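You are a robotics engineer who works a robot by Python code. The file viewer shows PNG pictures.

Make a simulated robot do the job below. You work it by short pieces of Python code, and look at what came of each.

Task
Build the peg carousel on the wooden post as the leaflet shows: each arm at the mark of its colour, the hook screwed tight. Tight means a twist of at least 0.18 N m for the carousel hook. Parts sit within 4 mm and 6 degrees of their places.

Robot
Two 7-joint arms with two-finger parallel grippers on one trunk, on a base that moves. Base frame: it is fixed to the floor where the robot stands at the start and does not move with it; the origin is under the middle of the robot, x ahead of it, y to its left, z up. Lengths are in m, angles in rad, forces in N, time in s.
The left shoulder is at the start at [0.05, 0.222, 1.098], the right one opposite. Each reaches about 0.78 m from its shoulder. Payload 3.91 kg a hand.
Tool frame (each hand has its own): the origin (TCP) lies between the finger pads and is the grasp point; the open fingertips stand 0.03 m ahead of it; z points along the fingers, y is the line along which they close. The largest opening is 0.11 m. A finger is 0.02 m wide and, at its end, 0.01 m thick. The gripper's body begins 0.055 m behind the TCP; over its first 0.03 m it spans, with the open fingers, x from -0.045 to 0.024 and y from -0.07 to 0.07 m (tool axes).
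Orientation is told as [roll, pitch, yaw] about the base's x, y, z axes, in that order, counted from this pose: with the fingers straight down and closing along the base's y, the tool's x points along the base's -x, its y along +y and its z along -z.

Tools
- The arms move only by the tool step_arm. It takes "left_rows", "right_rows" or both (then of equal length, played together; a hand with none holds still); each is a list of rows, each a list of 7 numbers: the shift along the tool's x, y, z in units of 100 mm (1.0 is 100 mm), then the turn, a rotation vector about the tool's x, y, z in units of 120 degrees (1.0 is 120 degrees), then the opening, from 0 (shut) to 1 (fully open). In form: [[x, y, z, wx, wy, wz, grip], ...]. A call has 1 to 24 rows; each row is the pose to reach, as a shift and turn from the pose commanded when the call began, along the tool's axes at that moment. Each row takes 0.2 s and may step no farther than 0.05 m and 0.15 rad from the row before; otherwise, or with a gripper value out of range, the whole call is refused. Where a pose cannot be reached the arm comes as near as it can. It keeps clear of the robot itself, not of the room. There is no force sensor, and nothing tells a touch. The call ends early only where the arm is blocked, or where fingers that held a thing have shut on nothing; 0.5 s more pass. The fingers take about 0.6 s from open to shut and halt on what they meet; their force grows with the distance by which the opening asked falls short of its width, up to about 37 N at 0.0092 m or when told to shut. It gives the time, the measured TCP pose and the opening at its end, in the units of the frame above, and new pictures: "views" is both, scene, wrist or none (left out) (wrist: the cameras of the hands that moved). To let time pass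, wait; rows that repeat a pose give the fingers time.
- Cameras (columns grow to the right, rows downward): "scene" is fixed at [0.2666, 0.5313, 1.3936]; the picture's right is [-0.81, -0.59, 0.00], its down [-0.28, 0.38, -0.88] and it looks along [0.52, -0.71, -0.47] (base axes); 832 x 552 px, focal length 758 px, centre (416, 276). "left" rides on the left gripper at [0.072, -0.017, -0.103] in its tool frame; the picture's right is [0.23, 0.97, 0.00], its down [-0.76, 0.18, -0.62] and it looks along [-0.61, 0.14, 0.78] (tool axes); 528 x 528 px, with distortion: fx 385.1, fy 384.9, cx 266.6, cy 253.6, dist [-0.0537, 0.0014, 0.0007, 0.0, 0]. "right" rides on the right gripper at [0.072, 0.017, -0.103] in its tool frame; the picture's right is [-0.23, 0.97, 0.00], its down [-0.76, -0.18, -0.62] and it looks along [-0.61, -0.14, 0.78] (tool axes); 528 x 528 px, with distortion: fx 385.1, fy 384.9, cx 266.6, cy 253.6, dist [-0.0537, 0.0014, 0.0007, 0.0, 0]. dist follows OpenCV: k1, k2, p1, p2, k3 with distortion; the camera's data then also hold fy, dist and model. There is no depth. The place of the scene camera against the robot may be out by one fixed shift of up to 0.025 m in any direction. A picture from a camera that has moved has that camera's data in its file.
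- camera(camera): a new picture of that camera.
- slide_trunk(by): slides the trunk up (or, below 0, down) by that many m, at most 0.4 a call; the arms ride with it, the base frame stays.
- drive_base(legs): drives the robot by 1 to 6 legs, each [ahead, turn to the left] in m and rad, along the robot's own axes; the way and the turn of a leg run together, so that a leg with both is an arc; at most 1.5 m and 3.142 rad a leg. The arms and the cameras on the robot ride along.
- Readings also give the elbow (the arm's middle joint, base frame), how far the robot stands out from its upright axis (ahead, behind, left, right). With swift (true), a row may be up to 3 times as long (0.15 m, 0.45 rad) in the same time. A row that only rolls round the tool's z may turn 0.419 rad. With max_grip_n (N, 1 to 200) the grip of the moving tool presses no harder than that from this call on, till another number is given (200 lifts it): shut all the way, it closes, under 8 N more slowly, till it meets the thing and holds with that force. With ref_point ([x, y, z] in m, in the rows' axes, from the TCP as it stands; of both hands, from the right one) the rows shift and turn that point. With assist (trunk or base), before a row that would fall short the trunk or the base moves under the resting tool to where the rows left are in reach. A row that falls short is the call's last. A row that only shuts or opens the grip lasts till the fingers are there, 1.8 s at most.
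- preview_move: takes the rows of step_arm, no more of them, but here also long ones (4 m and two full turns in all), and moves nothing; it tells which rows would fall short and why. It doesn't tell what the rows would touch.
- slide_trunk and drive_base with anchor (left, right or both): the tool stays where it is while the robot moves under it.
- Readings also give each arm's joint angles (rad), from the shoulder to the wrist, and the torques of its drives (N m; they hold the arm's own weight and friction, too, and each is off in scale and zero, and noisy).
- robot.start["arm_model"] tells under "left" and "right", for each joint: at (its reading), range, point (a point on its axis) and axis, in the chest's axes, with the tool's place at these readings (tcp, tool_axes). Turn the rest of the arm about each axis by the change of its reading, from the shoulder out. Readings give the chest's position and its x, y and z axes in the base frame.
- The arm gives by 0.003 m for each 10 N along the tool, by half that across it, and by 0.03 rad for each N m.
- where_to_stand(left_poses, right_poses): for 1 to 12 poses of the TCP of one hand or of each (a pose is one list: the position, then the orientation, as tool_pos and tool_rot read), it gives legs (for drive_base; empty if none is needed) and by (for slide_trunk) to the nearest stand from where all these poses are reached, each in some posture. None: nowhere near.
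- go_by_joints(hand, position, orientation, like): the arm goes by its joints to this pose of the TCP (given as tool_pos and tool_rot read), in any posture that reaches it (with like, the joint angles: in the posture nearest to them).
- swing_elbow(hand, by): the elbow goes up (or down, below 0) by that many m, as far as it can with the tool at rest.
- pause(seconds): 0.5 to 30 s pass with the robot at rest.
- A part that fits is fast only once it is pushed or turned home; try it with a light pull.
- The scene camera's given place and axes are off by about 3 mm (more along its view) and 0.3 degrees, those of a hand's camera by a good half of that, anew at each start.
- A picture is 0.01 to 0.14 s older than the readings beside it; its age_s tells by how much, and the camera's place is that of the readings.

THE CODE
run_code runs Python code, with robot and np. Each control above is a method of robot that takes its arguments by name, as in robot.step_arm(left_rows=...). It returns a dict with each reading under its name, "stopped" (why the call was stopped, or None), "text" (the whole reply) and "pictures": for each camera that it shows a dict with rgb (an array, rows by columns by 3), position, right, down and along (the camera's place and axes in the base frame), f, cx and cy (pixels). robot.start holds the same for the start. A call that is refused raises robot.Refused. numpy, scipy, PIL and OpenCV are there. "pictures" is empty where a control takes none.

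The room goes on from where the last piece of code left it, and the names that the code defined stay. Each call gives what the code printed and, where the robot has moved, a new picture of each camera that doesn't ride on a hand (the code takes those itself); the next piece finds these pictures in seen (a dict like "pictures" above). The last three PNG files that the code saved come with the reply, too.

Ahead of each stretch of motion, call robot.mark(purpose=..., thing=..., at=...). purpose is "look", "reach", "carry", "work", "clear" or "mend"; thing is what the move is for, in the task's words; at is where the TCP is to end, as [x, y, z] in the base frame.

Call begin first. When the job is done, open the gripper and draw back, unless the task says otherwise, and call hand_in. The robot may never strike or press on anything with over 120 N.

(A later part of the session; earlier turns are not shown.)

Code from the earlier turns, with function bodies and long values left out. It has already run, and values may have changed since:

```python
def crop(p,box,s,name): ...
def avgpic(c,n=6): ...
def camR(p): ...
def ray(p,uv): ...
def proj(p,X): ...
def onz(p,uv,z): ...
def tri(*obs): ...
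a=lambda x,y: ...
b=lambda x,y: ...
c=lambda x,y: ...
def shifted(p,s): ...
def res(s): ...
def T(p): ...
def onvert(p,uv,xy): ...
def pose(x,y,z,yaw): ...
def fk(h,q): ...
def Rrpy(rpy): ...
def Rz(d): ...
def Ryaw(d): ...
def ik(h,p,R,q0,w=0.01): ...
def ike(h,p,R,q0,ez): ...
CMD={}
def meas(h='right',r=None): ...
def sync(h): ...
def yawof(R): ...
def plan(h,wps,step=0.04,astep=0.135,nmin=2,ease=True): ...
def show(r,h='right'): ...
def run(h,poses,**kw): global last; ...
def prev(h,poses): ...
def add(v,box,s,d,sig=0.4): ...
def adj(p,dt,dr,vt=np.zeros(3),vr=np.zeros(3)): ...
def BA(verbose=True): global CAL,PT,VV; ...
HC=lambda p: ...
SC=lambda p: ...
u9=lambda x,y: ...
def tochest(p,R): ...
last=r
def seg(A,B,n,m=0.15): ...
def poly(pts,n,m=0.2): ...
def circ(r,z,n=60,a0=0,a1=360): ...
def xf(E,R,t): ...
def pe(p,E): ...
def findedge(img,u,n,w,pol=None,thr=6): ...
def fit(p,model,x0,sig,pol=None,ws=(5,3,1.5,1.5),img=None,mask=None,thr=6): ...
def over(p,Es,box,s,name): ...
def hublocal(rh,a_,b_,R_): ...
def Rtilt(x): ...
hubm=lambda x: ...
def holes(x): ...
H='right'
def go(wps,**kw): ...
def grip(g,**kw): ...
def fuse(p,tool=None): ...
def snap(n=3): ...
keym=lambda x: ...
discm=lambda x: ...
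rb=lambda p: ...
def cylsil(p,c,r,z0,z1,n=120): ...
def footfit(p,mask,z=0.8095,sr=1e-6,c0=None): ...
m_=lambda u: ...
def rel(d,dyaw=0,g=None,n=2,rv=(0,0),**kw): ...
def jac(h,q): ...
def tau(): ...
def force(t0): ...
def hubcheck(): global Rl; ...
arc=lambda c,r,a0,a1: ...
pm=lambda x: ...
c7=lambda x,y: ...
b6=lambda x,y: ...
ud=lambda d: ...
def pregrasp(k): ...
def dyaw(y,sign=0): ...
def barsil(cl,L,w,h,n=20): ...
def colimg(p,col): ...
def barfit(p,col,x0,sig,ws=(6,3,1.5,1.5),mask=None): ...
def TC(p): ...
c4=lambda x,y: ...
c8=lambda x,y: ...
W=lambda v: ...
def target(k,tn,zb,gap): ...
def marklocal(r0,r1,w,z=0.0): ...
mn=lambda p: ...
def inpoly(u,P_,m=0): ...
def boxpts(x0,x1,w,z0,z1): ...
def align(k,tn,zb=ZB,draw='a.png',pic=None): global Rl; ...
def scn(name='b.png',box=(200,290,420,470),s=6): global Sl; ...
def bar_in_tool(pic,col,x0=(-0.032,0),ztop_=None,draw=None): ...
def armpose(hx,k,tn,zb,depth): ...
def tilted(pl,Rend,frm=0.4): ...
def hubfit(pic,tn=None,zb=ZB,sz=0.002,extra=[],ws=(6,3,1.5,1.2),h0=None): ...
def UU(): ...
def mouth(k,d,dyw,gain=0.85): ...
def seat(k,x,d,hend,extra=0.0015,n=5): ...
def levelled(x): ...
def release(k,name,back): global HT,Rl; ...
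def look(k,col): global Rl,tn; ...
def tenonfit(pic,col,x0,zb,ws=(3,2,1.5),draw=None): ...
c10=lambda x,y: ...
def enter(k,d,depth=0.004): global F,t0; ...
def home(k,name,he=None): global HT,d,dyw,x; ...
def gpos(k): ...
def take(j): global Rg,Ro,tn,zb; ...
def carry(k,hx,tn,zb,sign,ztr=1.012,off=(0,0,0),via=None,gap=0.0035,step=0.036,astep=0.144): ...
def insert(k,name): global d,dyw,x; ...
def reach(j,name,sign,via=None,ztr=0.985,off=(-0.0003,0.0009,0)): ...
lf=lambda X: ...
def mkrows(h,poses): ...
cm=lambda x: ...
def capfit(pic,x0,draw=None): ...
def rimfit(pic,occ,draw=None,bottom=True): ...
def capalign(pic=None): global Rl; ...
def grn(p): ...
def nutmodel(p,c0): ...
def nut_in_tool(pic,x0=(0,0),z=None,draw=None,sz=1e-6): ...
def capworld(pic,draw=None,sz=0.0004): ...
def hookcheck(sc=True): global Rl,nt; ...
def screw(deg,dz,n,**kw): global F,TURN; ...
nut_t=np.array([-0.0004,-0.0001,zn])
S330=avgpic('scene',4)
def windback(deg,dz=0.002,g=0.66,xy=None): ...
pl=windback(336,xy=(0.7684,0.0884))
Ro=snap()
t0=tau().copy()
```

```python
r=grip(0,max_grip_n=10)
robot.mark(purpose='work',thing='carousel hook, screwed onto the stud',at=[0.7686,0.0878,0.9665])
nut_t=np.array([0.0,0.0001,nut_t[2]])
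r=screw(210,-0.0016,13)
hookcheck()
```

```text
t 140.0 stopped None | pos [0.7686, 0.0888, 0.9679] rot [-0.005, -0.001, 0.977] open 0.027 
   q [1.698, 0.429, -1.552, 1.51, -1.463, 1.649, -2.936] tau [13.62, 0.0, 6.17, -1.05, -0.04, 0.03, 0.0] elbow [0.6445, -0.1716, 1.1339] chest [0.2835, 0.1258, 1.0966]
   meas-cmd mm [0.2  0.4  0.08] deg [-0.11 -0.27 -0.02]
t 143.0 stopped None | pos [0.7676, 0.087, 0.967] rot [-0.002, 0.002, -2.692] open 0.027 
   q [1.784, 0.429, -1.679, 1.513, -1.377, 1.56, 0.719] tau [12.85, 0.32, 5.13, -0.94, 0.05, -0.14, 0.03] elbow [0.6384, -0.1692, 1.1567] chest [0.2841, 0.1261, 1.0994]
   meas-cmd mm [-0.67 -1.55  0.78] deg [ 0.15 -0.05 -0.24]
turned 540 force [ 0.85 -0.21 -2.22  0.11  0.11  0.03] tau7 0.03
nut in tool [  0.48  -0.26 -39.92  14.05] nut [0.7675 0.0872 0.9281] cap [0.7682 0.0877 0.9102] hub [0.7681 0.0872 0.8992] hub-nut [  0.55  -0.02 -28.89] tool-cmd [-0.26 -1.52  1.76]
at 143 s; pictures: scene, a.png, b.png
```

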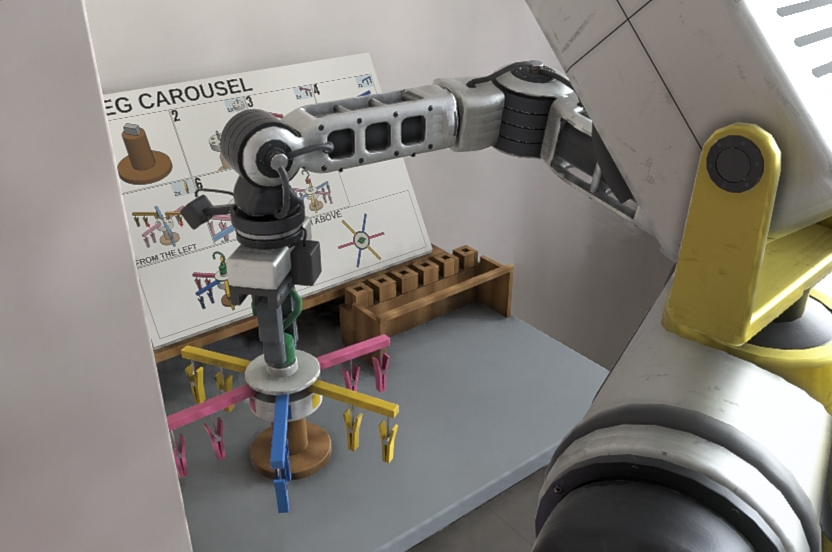

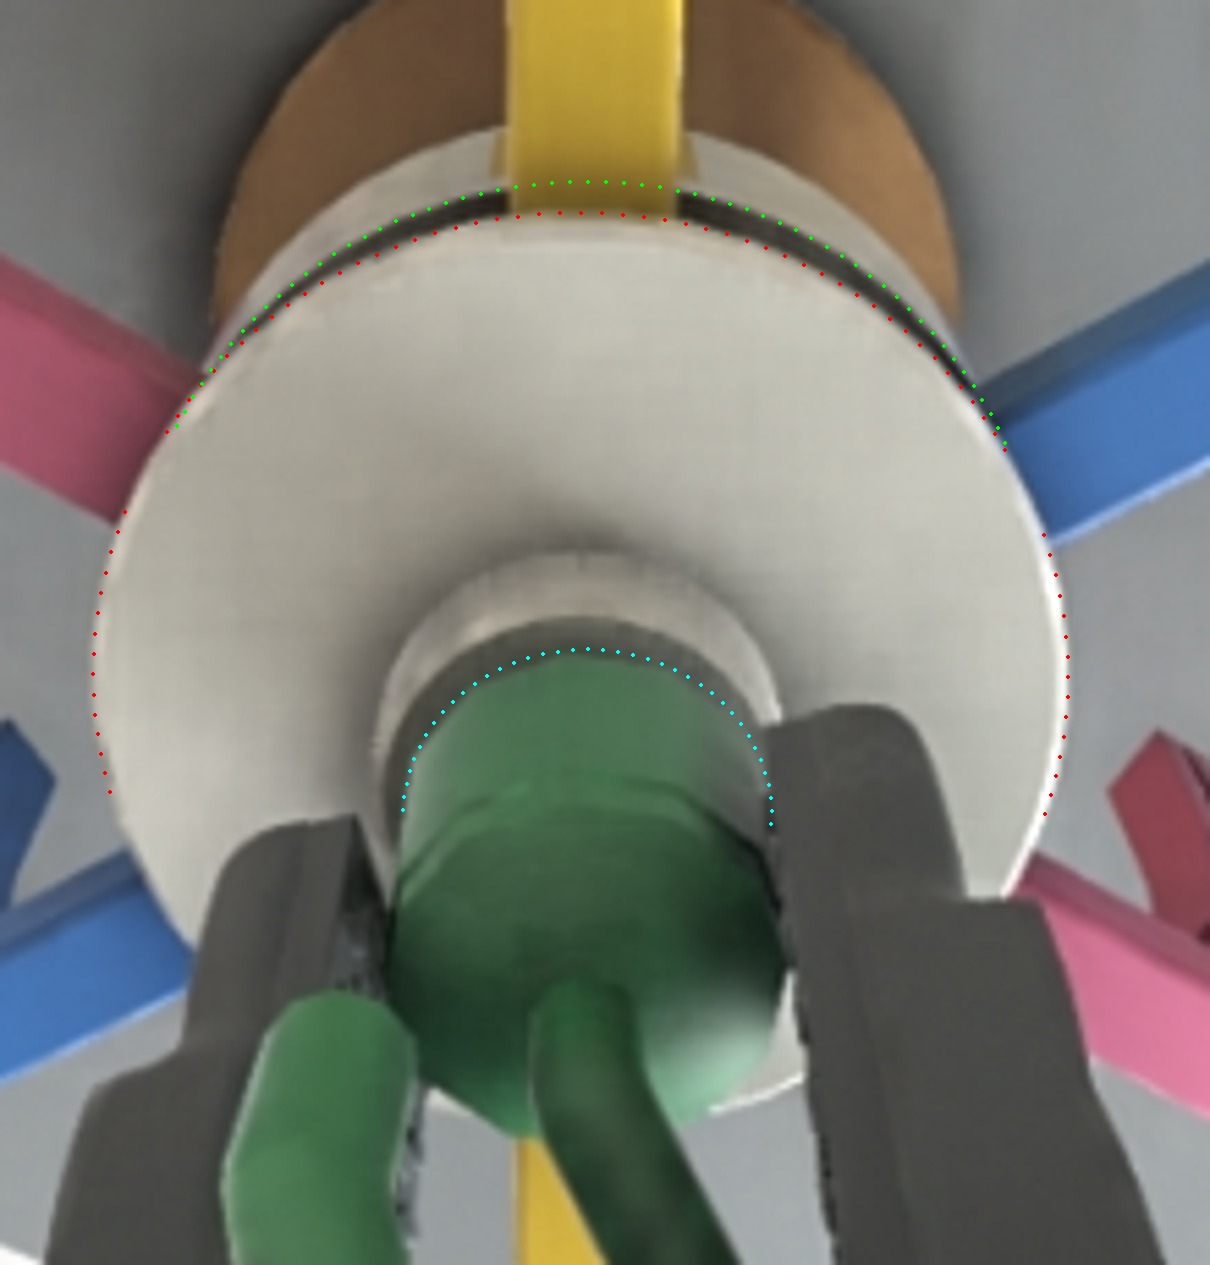

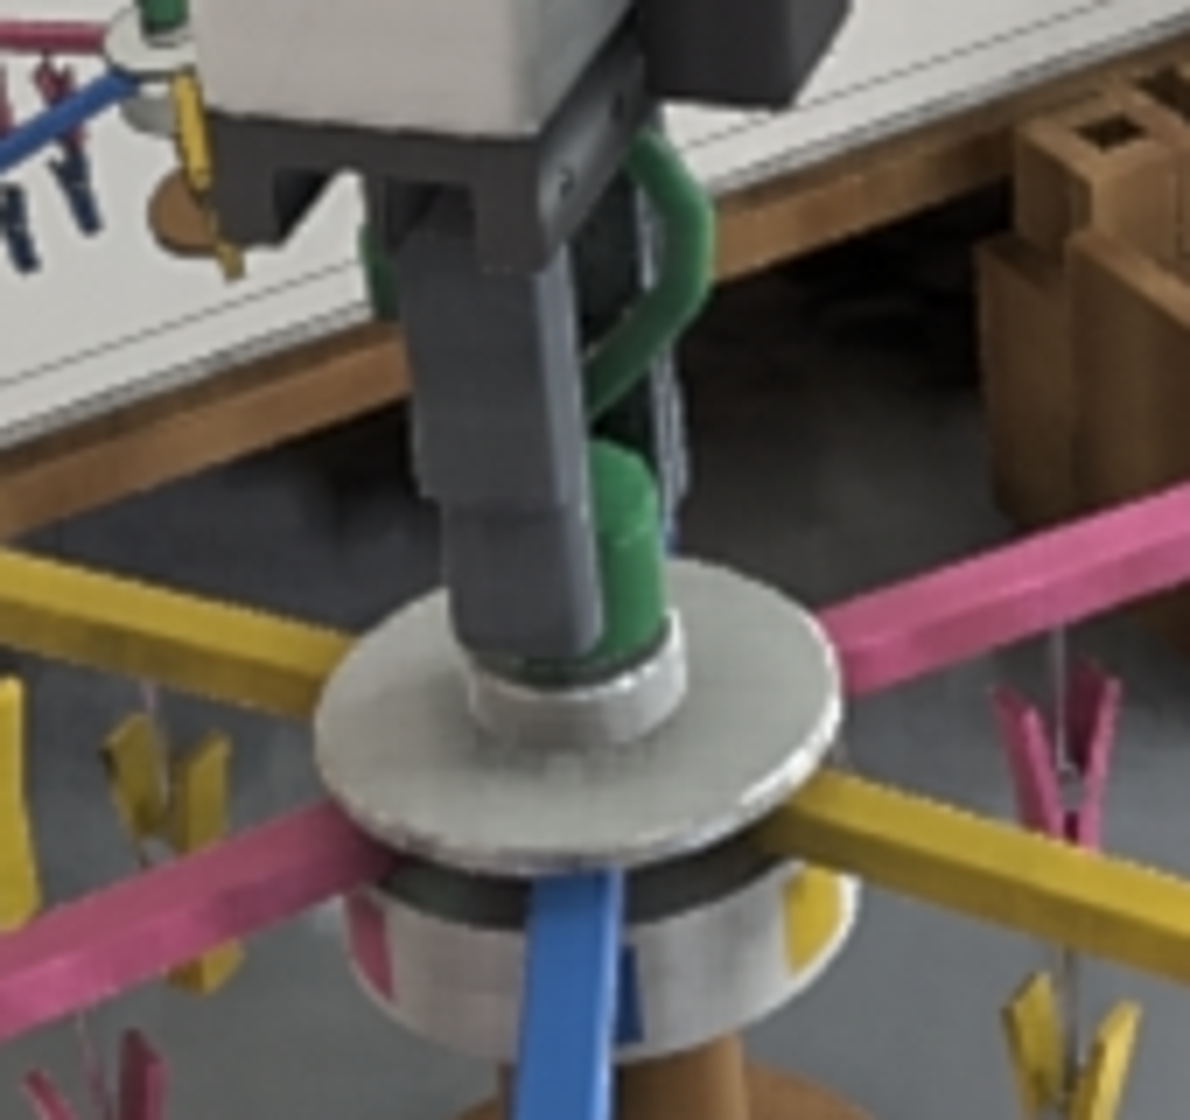

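```python
r=screw(132,-0.0008,8)
print(last["right joints allow a turn about the tool's z of"], yawof(CMD[H][1]))
hookcheck()
```

```text
t 144.9 stopped None | pos [0.7681, 0.0872, 0.9666] rot [0.0, -0.003, 1.288] open 0.027 
   q [1.892, 0.41, -1.836, 1.511, -1.267, 1.457, 2.995] tau [12.85, 1.14, 4.35, -1.93, -0.19, 0.23, 0.08] elbow [0.6328, -0.1667, 1.1824] chest [0.284, 0.1262, 1.0992]
   meas-cmd mm [-0.31 -1.23  1.18] deg [ 0.17 -0.05 -0.2 ]
turned 672 force [ 3.67 -2.1  -2.21  0.02  0.53 -0.03] tau7 0.08
[0.0, -5.934] 74.00000000000009
nut in tool [  0.24   0.05 -39.92  13.81] nut [0.7679 0.0868 0.9273] cap [0.7681 0.0873 0.9099] hub [0.7679 0.0868 0.8984] hub-nut [  0.03  -0.02 -28.88] tool-cmd [-0.59 -1.99  1.77]
at 145 s; pictures: scene, a.png, b.png
```

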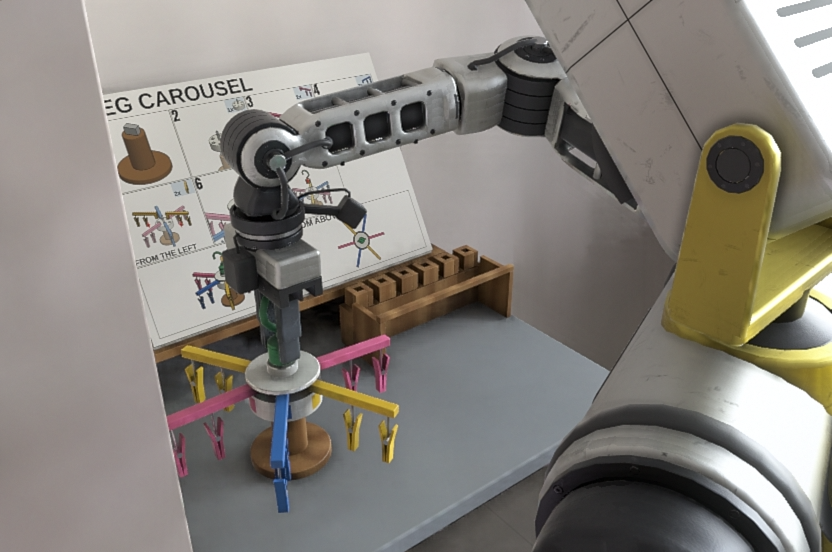

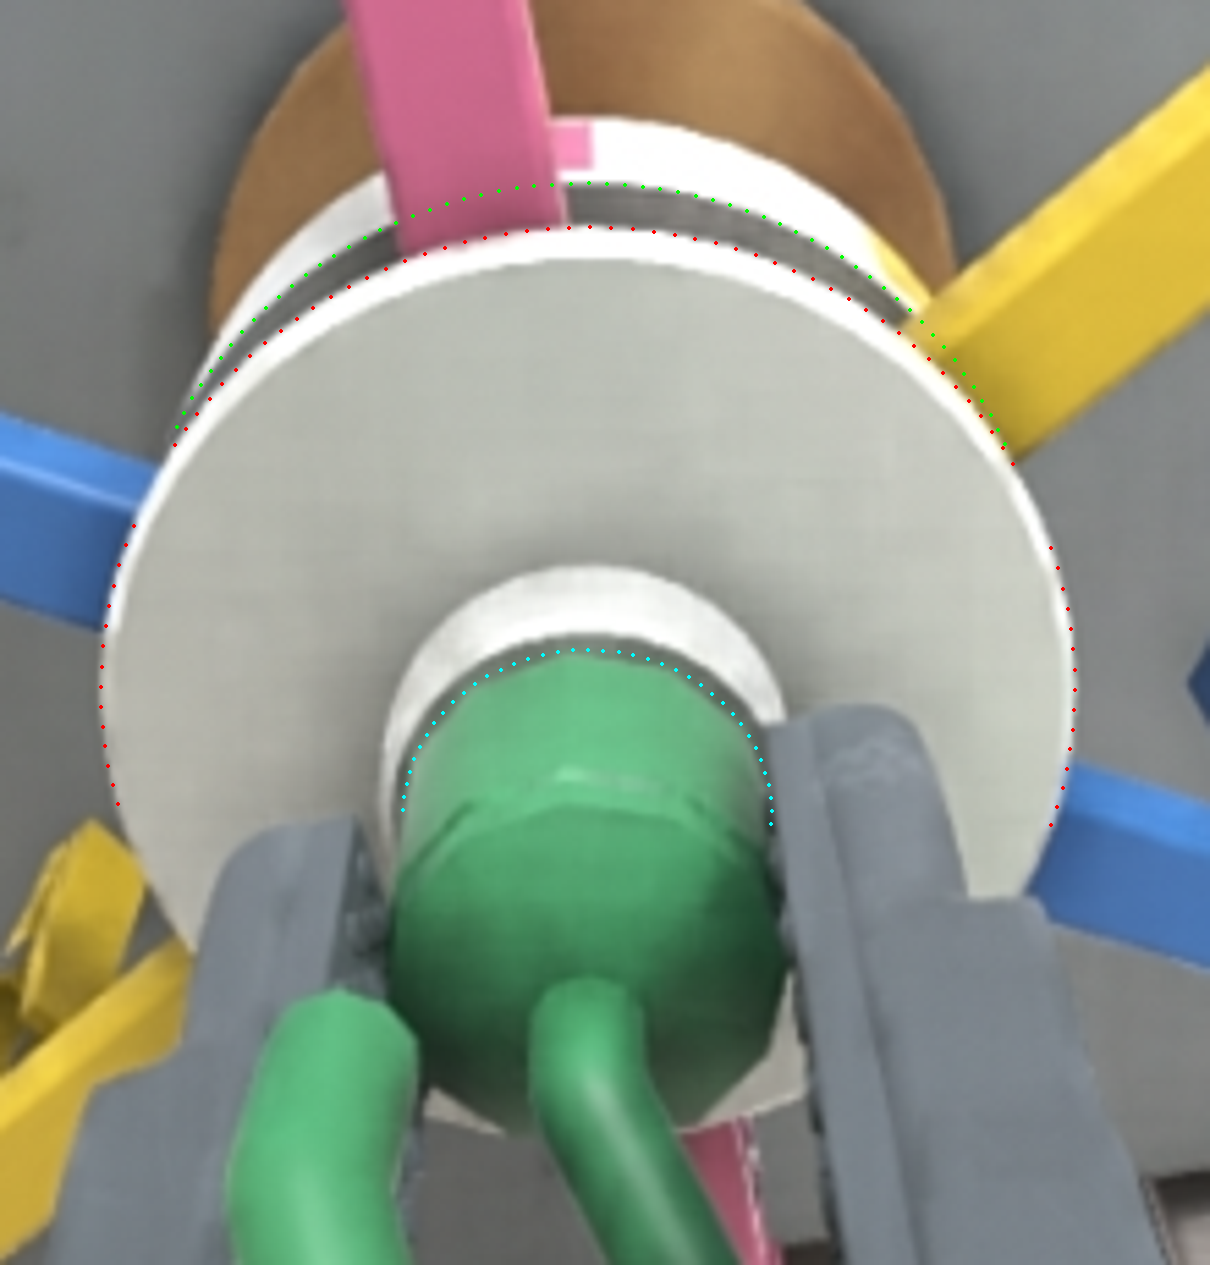

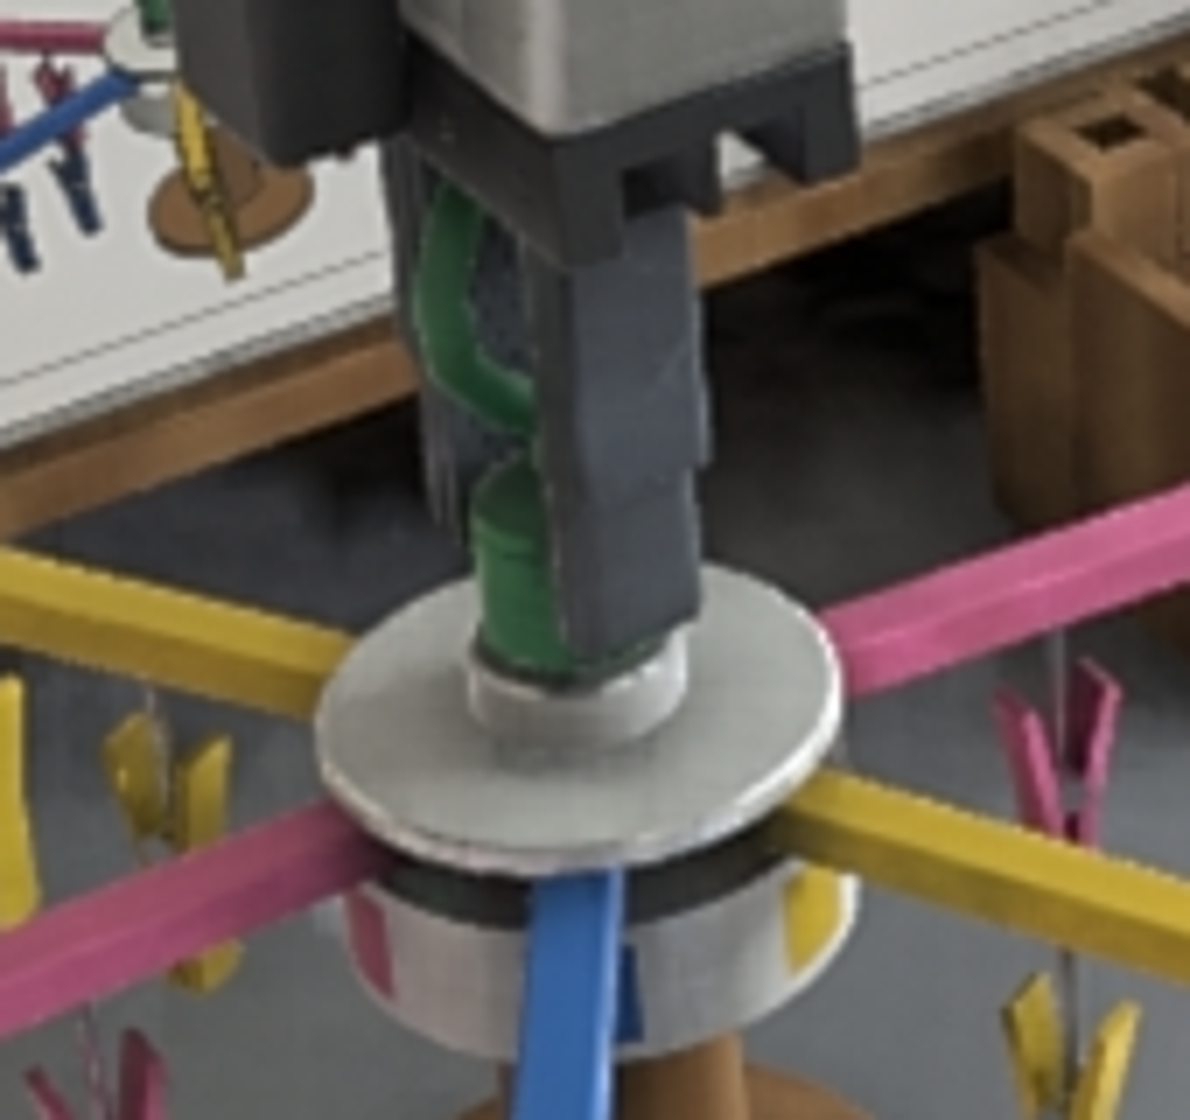

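```python
def regrip(deg,dz,xy=(0.7684,0.0880),N=10):
    global t0
    p=CMD[H][0]
    robot.mark(purpose='reach',thing='carousel hook, new grip for the next turn',at=[xy[0],xy[1],float(p[2]+dz)])
    r=run(H,windback(deg,dz=dz,g=0.62,xy=xy))
    assert not r['stopped']
    t0=tau().copy()
    pic=snap(2);nt,i=nut_in_tool(pic,nut_t,nut_t[2]);print('nut in tool',(nt*1000).round(2),i)
    assert np.abs(nt[:2]).max()<0.0016
    r=grip(0,max_grip_n=N)
    assert 0.025<r['right_opening']<0.029
regrip(229,0.001)
robot.mark(purpose='work',thing='carousel hook, screwed onto the stud',at=[0.7684,0.0878,0.9655])
r=screw(226,-0.0014,14)
print(last["right joints allow a turn about the tool's z of"], yawof(CMD[H][1]))
hookcheck()
```

```text
t 148.0 stopped None | pos [0.7695, 0.0886, 0.9671] rot [0.001, 0.0, -0.992] open 0.0674 
   q [1.724, 0.429, -1.595, 1.51, -1.433, 1.62, -0.972] tau [13.3, 0.14, 6.31, -1.4, -0.07, 0.08, 0.0] elbow [0.6383, -0.1726, 1.1379] chest [0.2838, 0.1256, 1.0974]
   meas-cmd mm [1.1  0.6  0.68] deg [ 0.03 -0.05  0.16]
nut in tool [  1.24   0.12 -39.92  14.46] {'n': 34, 'N': 50, 'rms': 0.197}
t 150.9 stopped None | pos [0.7695, 0.0886, 0.9671] rot [0.0, 0.0, -0.992] open 0.0274 
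   q [1.724, 0.429, -1.595, 1.508, -1.433, 1.62, -0.974] tau [13.73, 0.16, 6.17, -1.24, -0.02, 0.0, 0.01] elbow [0.6383, -0.1726, 1.1379] chest [0.2838, 0.1256, 1.0974]
   meas-cmd mm [1.1  0.6  0.68] deg [-0.    0.    0.16]
t 154.1 stopped None | pos [0.7687, 0.0876, 0.9654] rot [-0.003, -0.004, 1.342] open 0.0274 
   q [1.88, 0.414, -1.817, 1.513, -1.281, 1.468, 2.944] tau [12.91, 0.87, 4.37, -2.26, -0.26, 0.15, 0.04] elbow [0.6318, -0.1634, 1.1777] chest [0.2835, 0.1257, 1.0974]
   meas-cmd mm [ 0.12 -0.43  0.38] deg [ 0.18 -0.22 -0.11]
turned 898 force [ 3.16 -1.65 -3.29  0.06  0.37 -0.05] tau7 0.04
[0.0, -5.934] 77.00000000000007
nut in tool [  0.56   0.13 -39.92  13.9 ] nut [0.7688 0.0872 0.9265] cap [0.769  0.0874 0.9098] hub [0.7689 0.087  0.8985] hub-nut [  0.09  -0.15 -27.99] tool-cmd [ 0.11 -1.59  1.35]
at 154 s; pictures: scene, a.png, b.png
```

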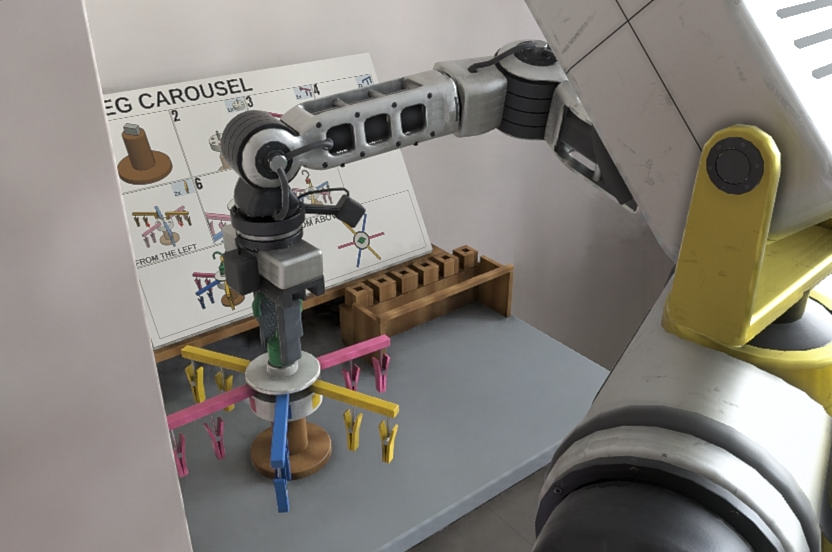

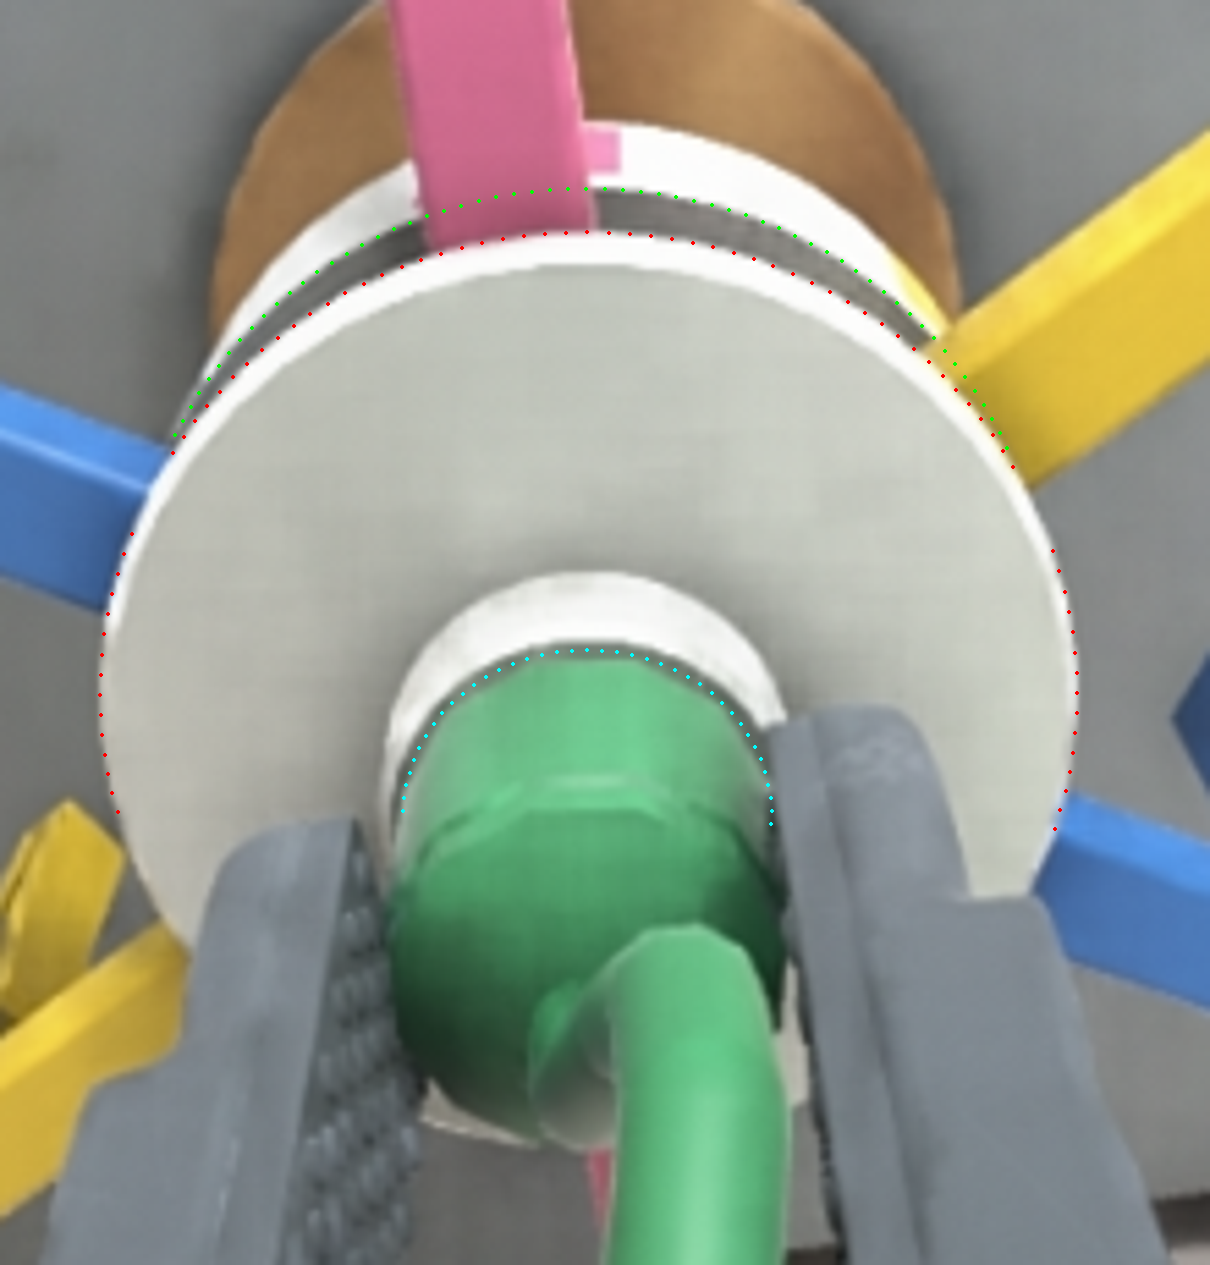

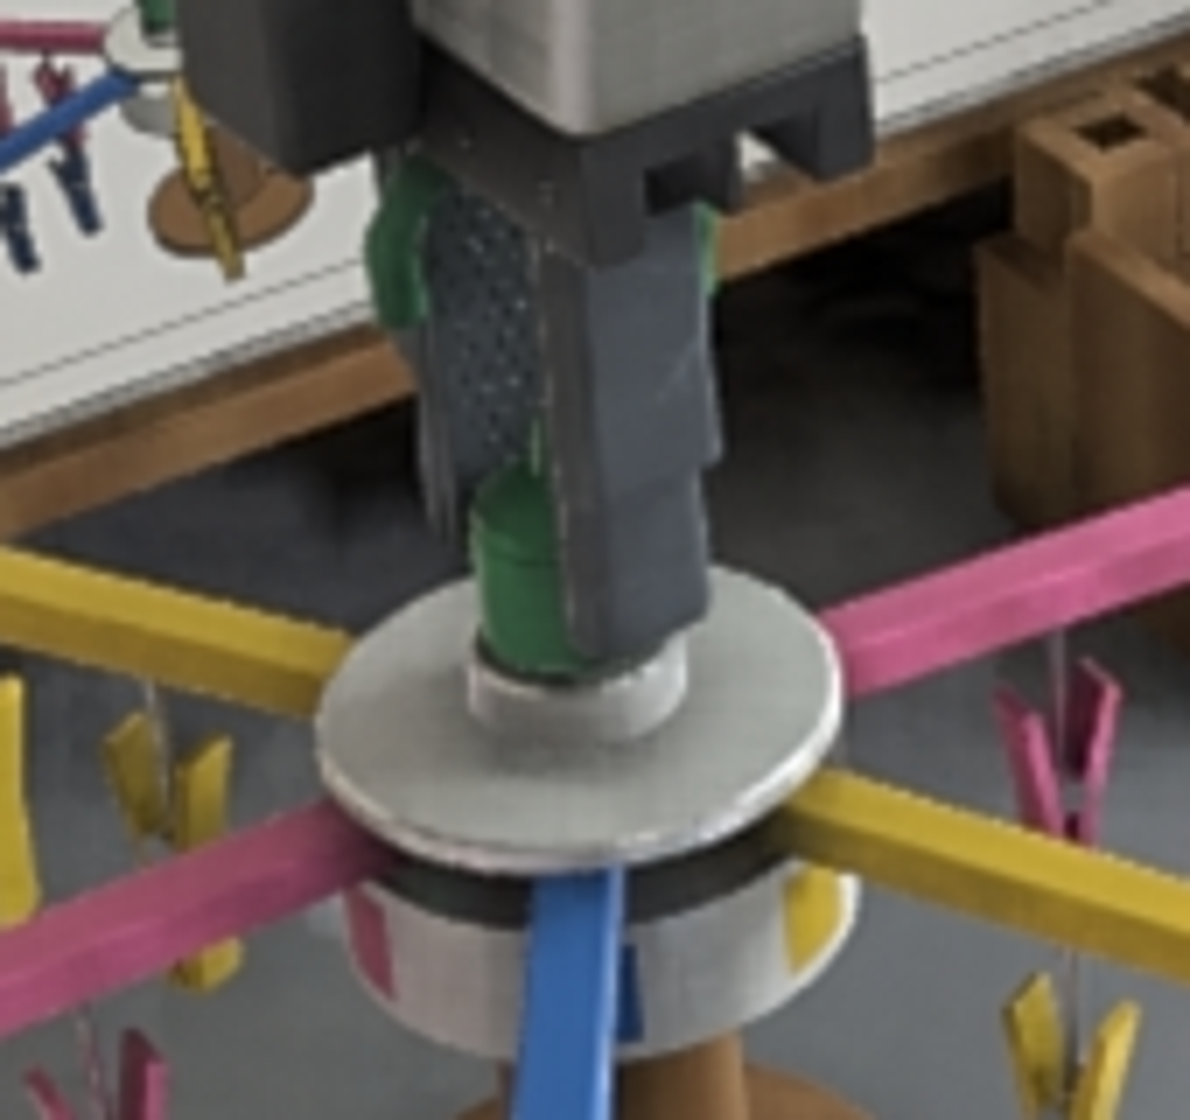

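```python
S898=avgpic('scene',8)
from PIL import Image
def cr(p,box,s): 
    return np.array(Image.fromarray(np.clip(p['rgb'],0,255).astype(np.uint8)).crop(box).resize(((box[2]-box[0])*s,(box[3]-box[1])*s),Image.BICUBIC))
Image.fromarray(np.hstack([cr(S330,(260,330,305,385),14),cr(S898,(260,330,305,385),14)])).save('b.png')
for S in (S330,S898):
    a=S['rgb'][358:372,275:279].astype(float).mean(1)
    print(np.c_[np.arange(358,372),a.round(0)].T)
pic=snap(4);p=TC(pic)
crop(pic,(215,115,320,200),11,'a.png')
print(p['position'])
# vertical profile
print(np.c_[np.arange(128,156),pic['rgb'][128:156,264:270].astype(float).mean(1).round(0)].T)
```

```text
[[358. 359. 360. 361. 362. 363. 364. 365. 366. 367. 368. 369. 370. 371.]
 [ 50.  50.  50.  50.  53.  58.  59.  53.  53.  64. 102. 118. 108. 104.]
 [ 82.  82.  82.  83.  84.  81.  74.  59.  56.  64. 101. 115. 105. 102.]
 [ 58.  58.  59.  59.  60.  63.  62.  52.  50.  58.  94. 108.  98.  95.]]
[[358. 359. 360. 361. 362. 363. 364. 365. 366. 367. 368. 369. 370. 371.]
 [ 48.  49.  47.  48.  48.  48.  52.  60.  42.  53. 103. 115. 104. 101.]
 [ 77.  79.  78.  77.  78.  77.  77.  77.  51.  56. 102. 113. 101.  98.]
 [ 56.  56.  56.  55.  56.  55.  58.  63.  41.  48.  94. 106.  95.  93.]]
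[-0.0727  0.0171  0.1032]
[[128. 129. 130. 131. 132. 133. 134. 135. 136. 137. 138. 139. 140. 141. 142. 143. 144. 145. 146. 147. 148. 149. 150. 151. 152. 153. 154. 155.]
 [169. 168. 164. 159. 154. 159. 211. 228. 228. 230. 239. 246. 249. 250. 254. 254. 255. 255. 190. 124. 114. 108. 123. 116. 112. 110. 109. 110.]
 [172. 171. 167. 161. 156. 161. 213. 230. 230. 233. 241. 248. 251. 251. 255. 254. 255. 255. 196. 133. 130. 142. 181. 192. 194. 194. 194. 195.]
 [164. 163. 159. 153. 148. 154. 207. 224. 224. 227. 237. 245. 248. 249. 254. 254. 254. 255. 190. 124. 116. 117. 142. 143. 142. 140. 140. 141.]]
at 154 s; pictures: b.png, a.png
```

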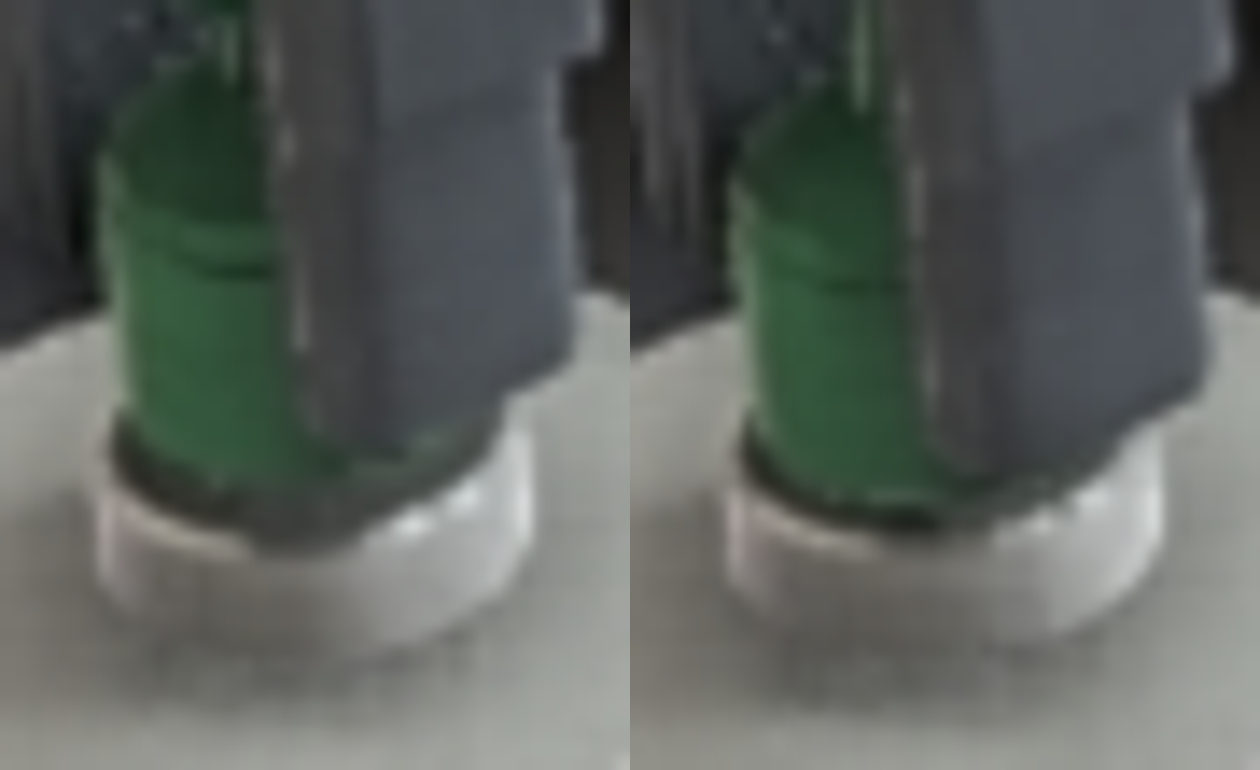

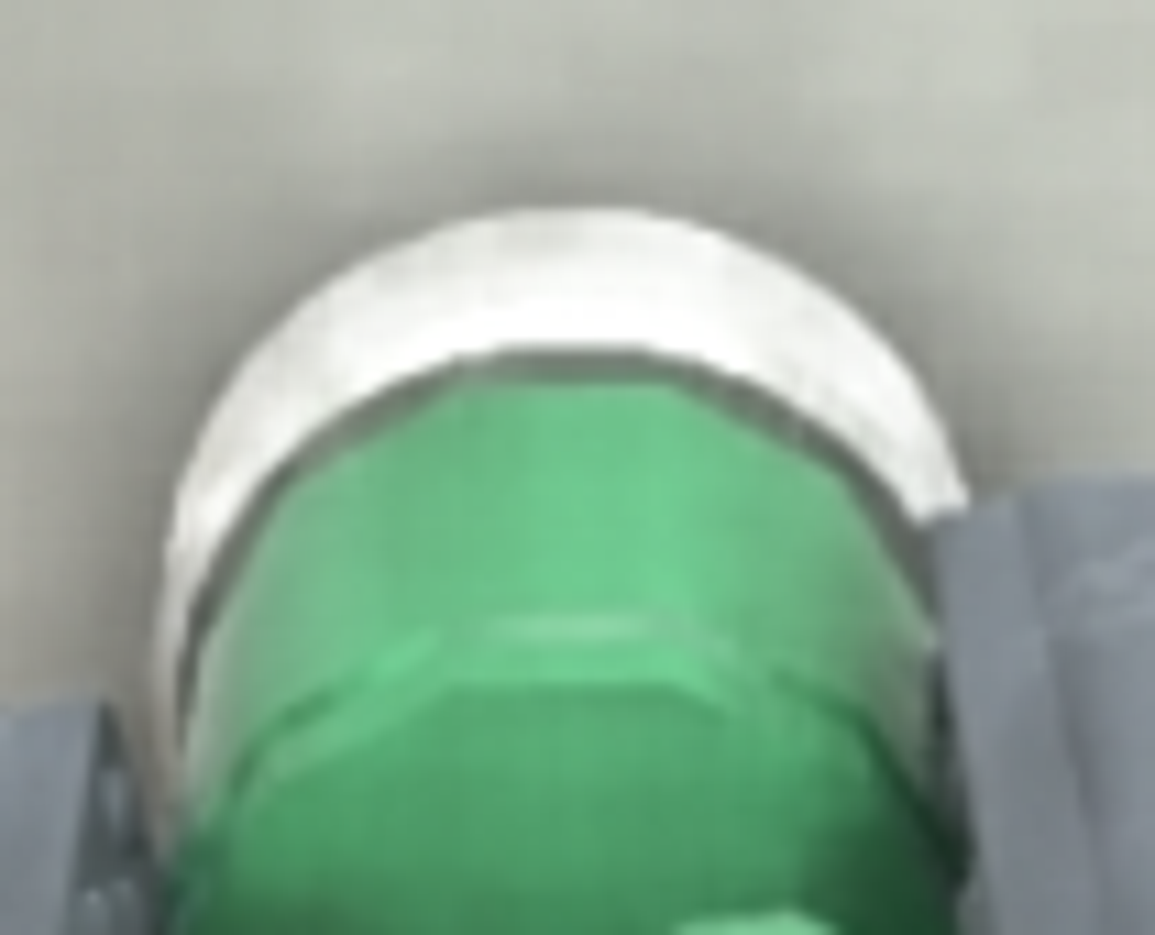

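```python
regrip(337,0.0006)
robot.mark(purpose='work',thing='carousel hook, screwed onto the stud',at=[0.7684,0.0878,0.9645])
r=screw(220,-0.0011,14)
print(last["right joints allow a turn about the tool's z of"], yawof(CMD[H][1]))
hookcheck()
```

```text
t 158.2 stopped None | pos [0.7685, 0.0875, 0.965] rot [0.005, 0.001, 0.947] open 0.068 
   q [1.669, 0.433, -1.524, 1.511, -1.484, 1.662, -2.908] tau [13.47, -0.28, 6.22, -1.08, -0.06, 0.08, 0.06] elbow [0.6388, -0.17, 1.1283] chest [0.2841, 0.125, 1.0973]
   meas-cmd mm [ 0.1  -0.5  -0.62] deg [0.12 0.27 0.26]
nut in tool [  1.23  -0.35 -39.92  14.03] {'n': 47, 'N': 50, 'rms': 0.374}
t 161.4 stopped None | pos [0.7686, 0.0875, 0.965] rot [0.003, -0.001, 0.94] open 0.0272 
   q [1.669, 0.431, -1.524, 1.511, -1.484, 1.662, -2.901] tau [13.73, 0.16, 6.03, -0.84, -0.01, 0.04, 0.01] elbow [0.6388, -0.17, 1.1283] chest [0.2841, 0.125, 1.0973]
   meas-cmd mm [ 0.2  -0.5  -0.62] deg [ 0.15  0.11 -0.14]
t 164.6 stopped None | pos [0.7672, 0.0877, 0.9648] rot [0.001, 0.004, -2.898] open 0.0272 
   q [1.791, 0.428, -1.693, 1.517, -1.374, 1.552, 0.927] tau [14.0, 0.12, 5.74, -1.33, 0.07, 0.08, 0.06] elbow [0.6354, -0.1687, 1.153] chest [0.2827, 0.1255, 1.098]
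   meas-cmd mm [-1.09 -0.46  0.28] deg [-0.   -0.24 -0.04]
turned 1118 force [ 0.48 -0.88 -0.15  0.14  0.16 -0.  ] tau7 0.06
[2.094, -3.84] -165.9999999999999
nut in tool [  1.19  -0.2  -39.92  13.99] nut [0.7674 0.0871 0.9248] cap [0.7682 0.0877 0.9097] hub [0.7683 0.0872 0.8996] hub-nut [  0.96   0.1  -25.23] tool-cmd [ 0.1  -0.92  0.21]
at 165 s; pictures: scene, a.png, b.png
```

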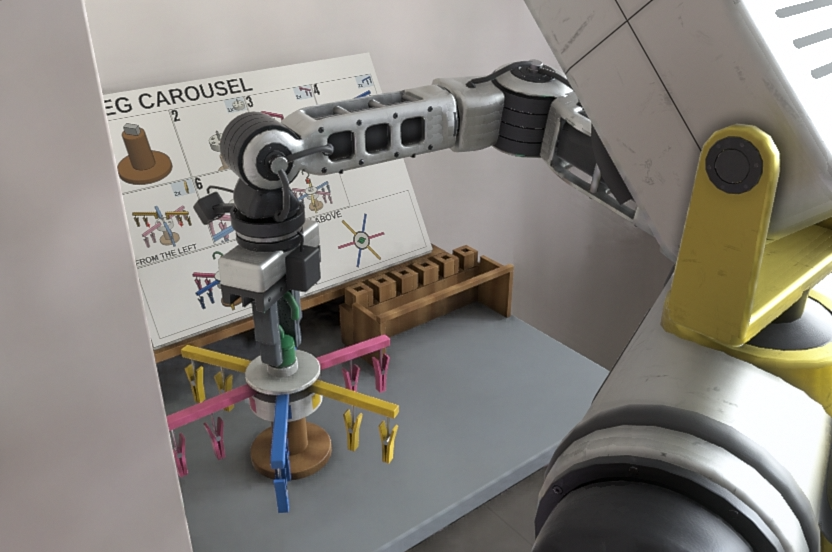

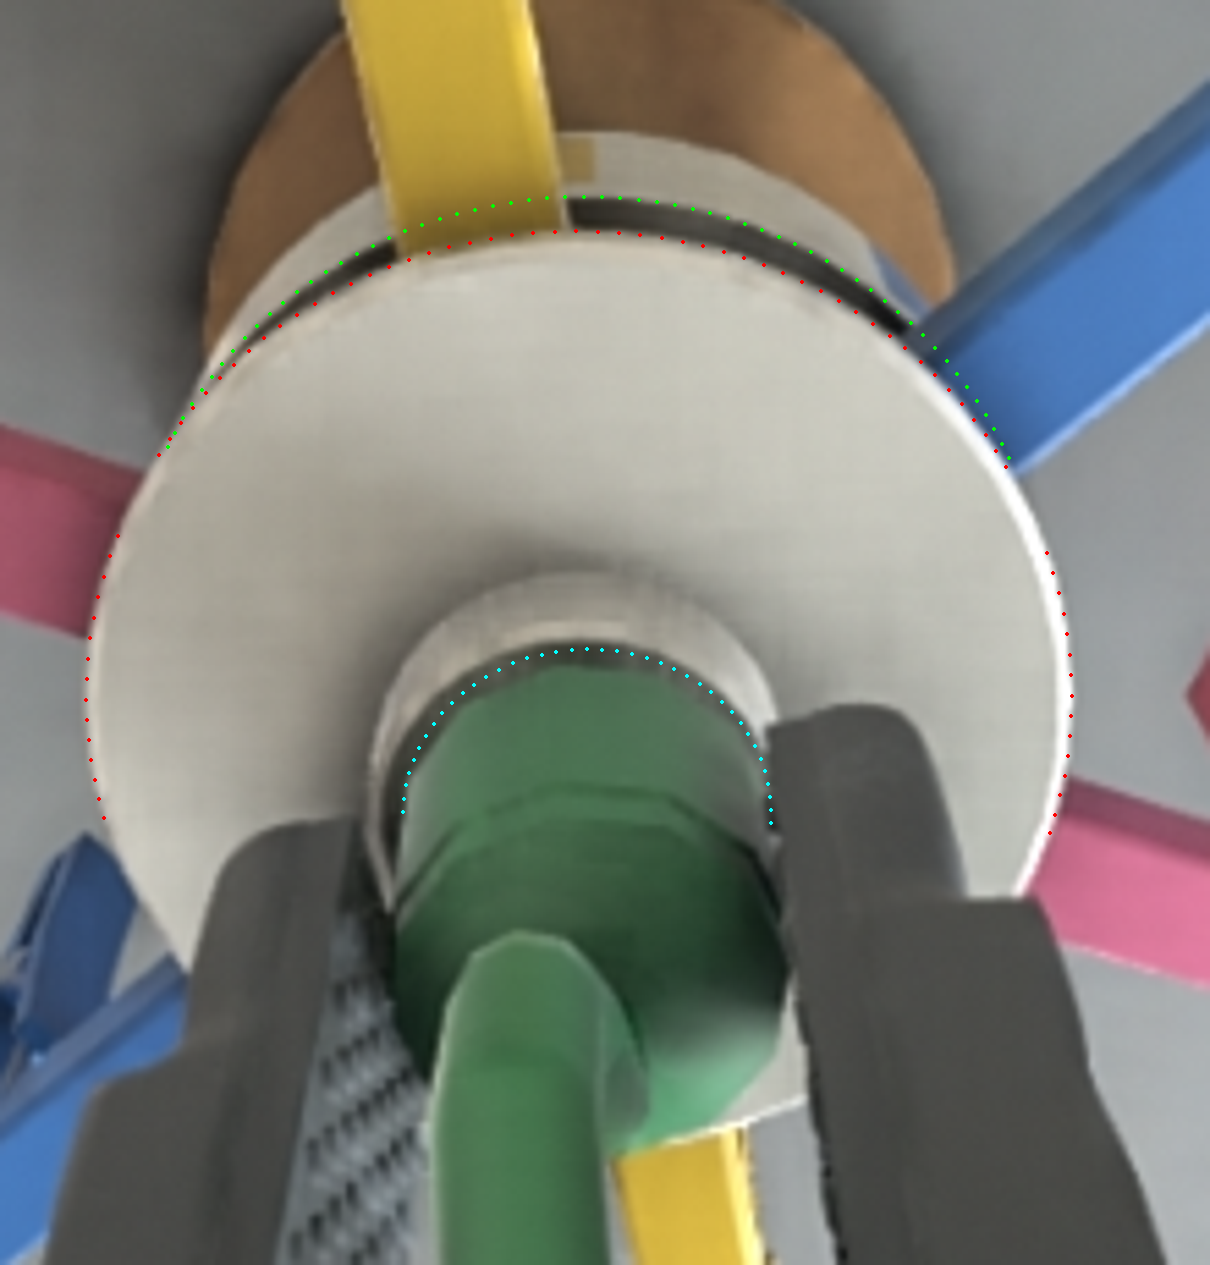

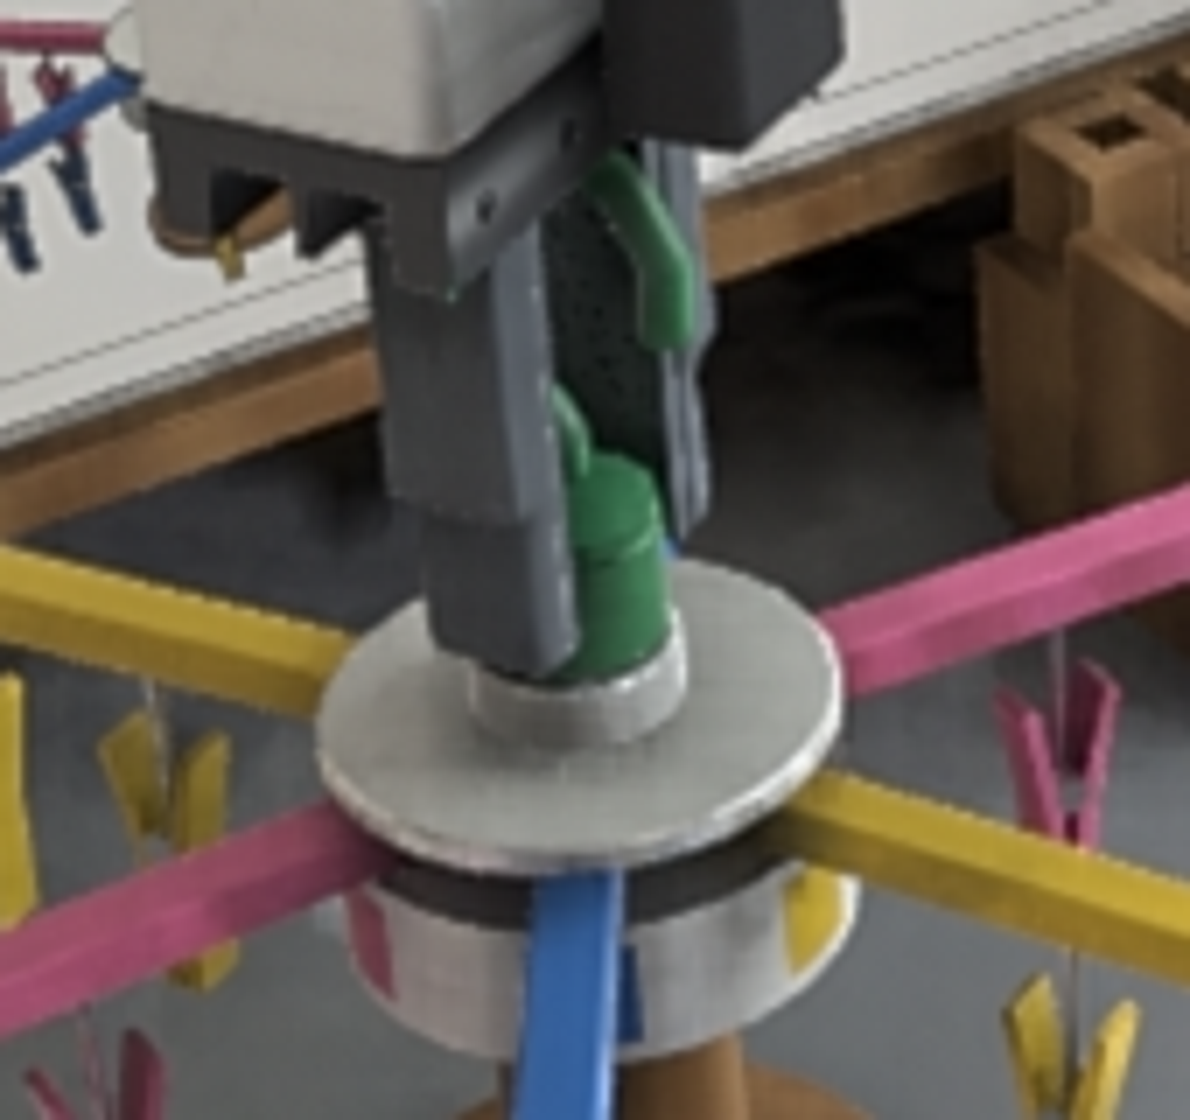

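```python
for k in range(3):
    r=screw(39,-0.00015,3)
    if r['stopped'] or tau()[6]>0.14: break
print(last["right joints allow a turn about the tool's z of"], yawof(CMD[H][1]))
hookcheck()
```

```text
t 165.5 stopped None | pos [0.7673, 0.0877, 0.9647] rot [0.0, 0.001, 2.704] open 0.0272 
   q [1.81, 0.424, -1.721, 1.513, -1.353, 1.534, 1.602] tau [13.93, -0.46, 5.69, -1.87, 0.03, -0.02, 0.05] elbow [0.6335, -0.1703, 1.1628] chest [0.2827, 0.1255, 1.0981]
   meas-cmd mm [-1.06 -0.45  0.33] deg [-0.02 -0.05 -0.07]
turned 1157 force [ 2.87  0.84 -0.33 -0.1   0.51  0.  ] tau7 0.05
t 166.4 stopped None | pos [0.7675, 0.0876, 0.9645] rot [0.003, -0.002, 2.02] open 0.0272 
   q [1.845, 0.417, -1.775, 1.51, -1.312, 1.499, 2.274] tau [13.9, -0.28, 5.91, -1.86, -0.01, 0.05, 0.02] elbow [0.6371, -0.1646, 1.1699] chest [0.2827, 0.1255, 1.0985]
   meas-cmd mm [-0.91 -0.5   0.28] deg [ 0.03  0.2  -0.26]
turned 1196 force [ 2.68  0.36  0.21 -0.07  0.48  0.03] tau7 0.02
t 167.4 stopped None | pos [0.7674, 0.0876, 0.9643] rot [0.004, -0.002, 1.341] open 0.0272 
   q [1.873, 0.412, -1.817, 1.51, -1.283, 1.471, 2.944] tau [14.03, -0.26, 5.52, -2.01, -0.02, -0.06, 0.04] elbow [0.6333, -0.1655, 1.1771] chest [0.2826, 0.1255, 1.0985]
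   meas-cmd mm [-1.02 -0.44  0.23] deg [ 0.16  0.2  -0.17]
turned 1235 force [ 3.31  0.35 -0.51 -0.01  0.52  0.01] tau7 0.04
[0.0, -5.934] 77.00000000000013
nut in tool [  0.96   0.02 -39.92  13.98] nut [0.7678 0.0881 0.9246] cap [0.7679 0.0884 0.9095] hub [0.7677 0.0878 0.8989] hub-nut [ -0.1   -0.36 -25.7 ] tool-cmd [-0.7  -0.94  0.4 ]
at 167 s; pictures: scene, a.png, b.png
```

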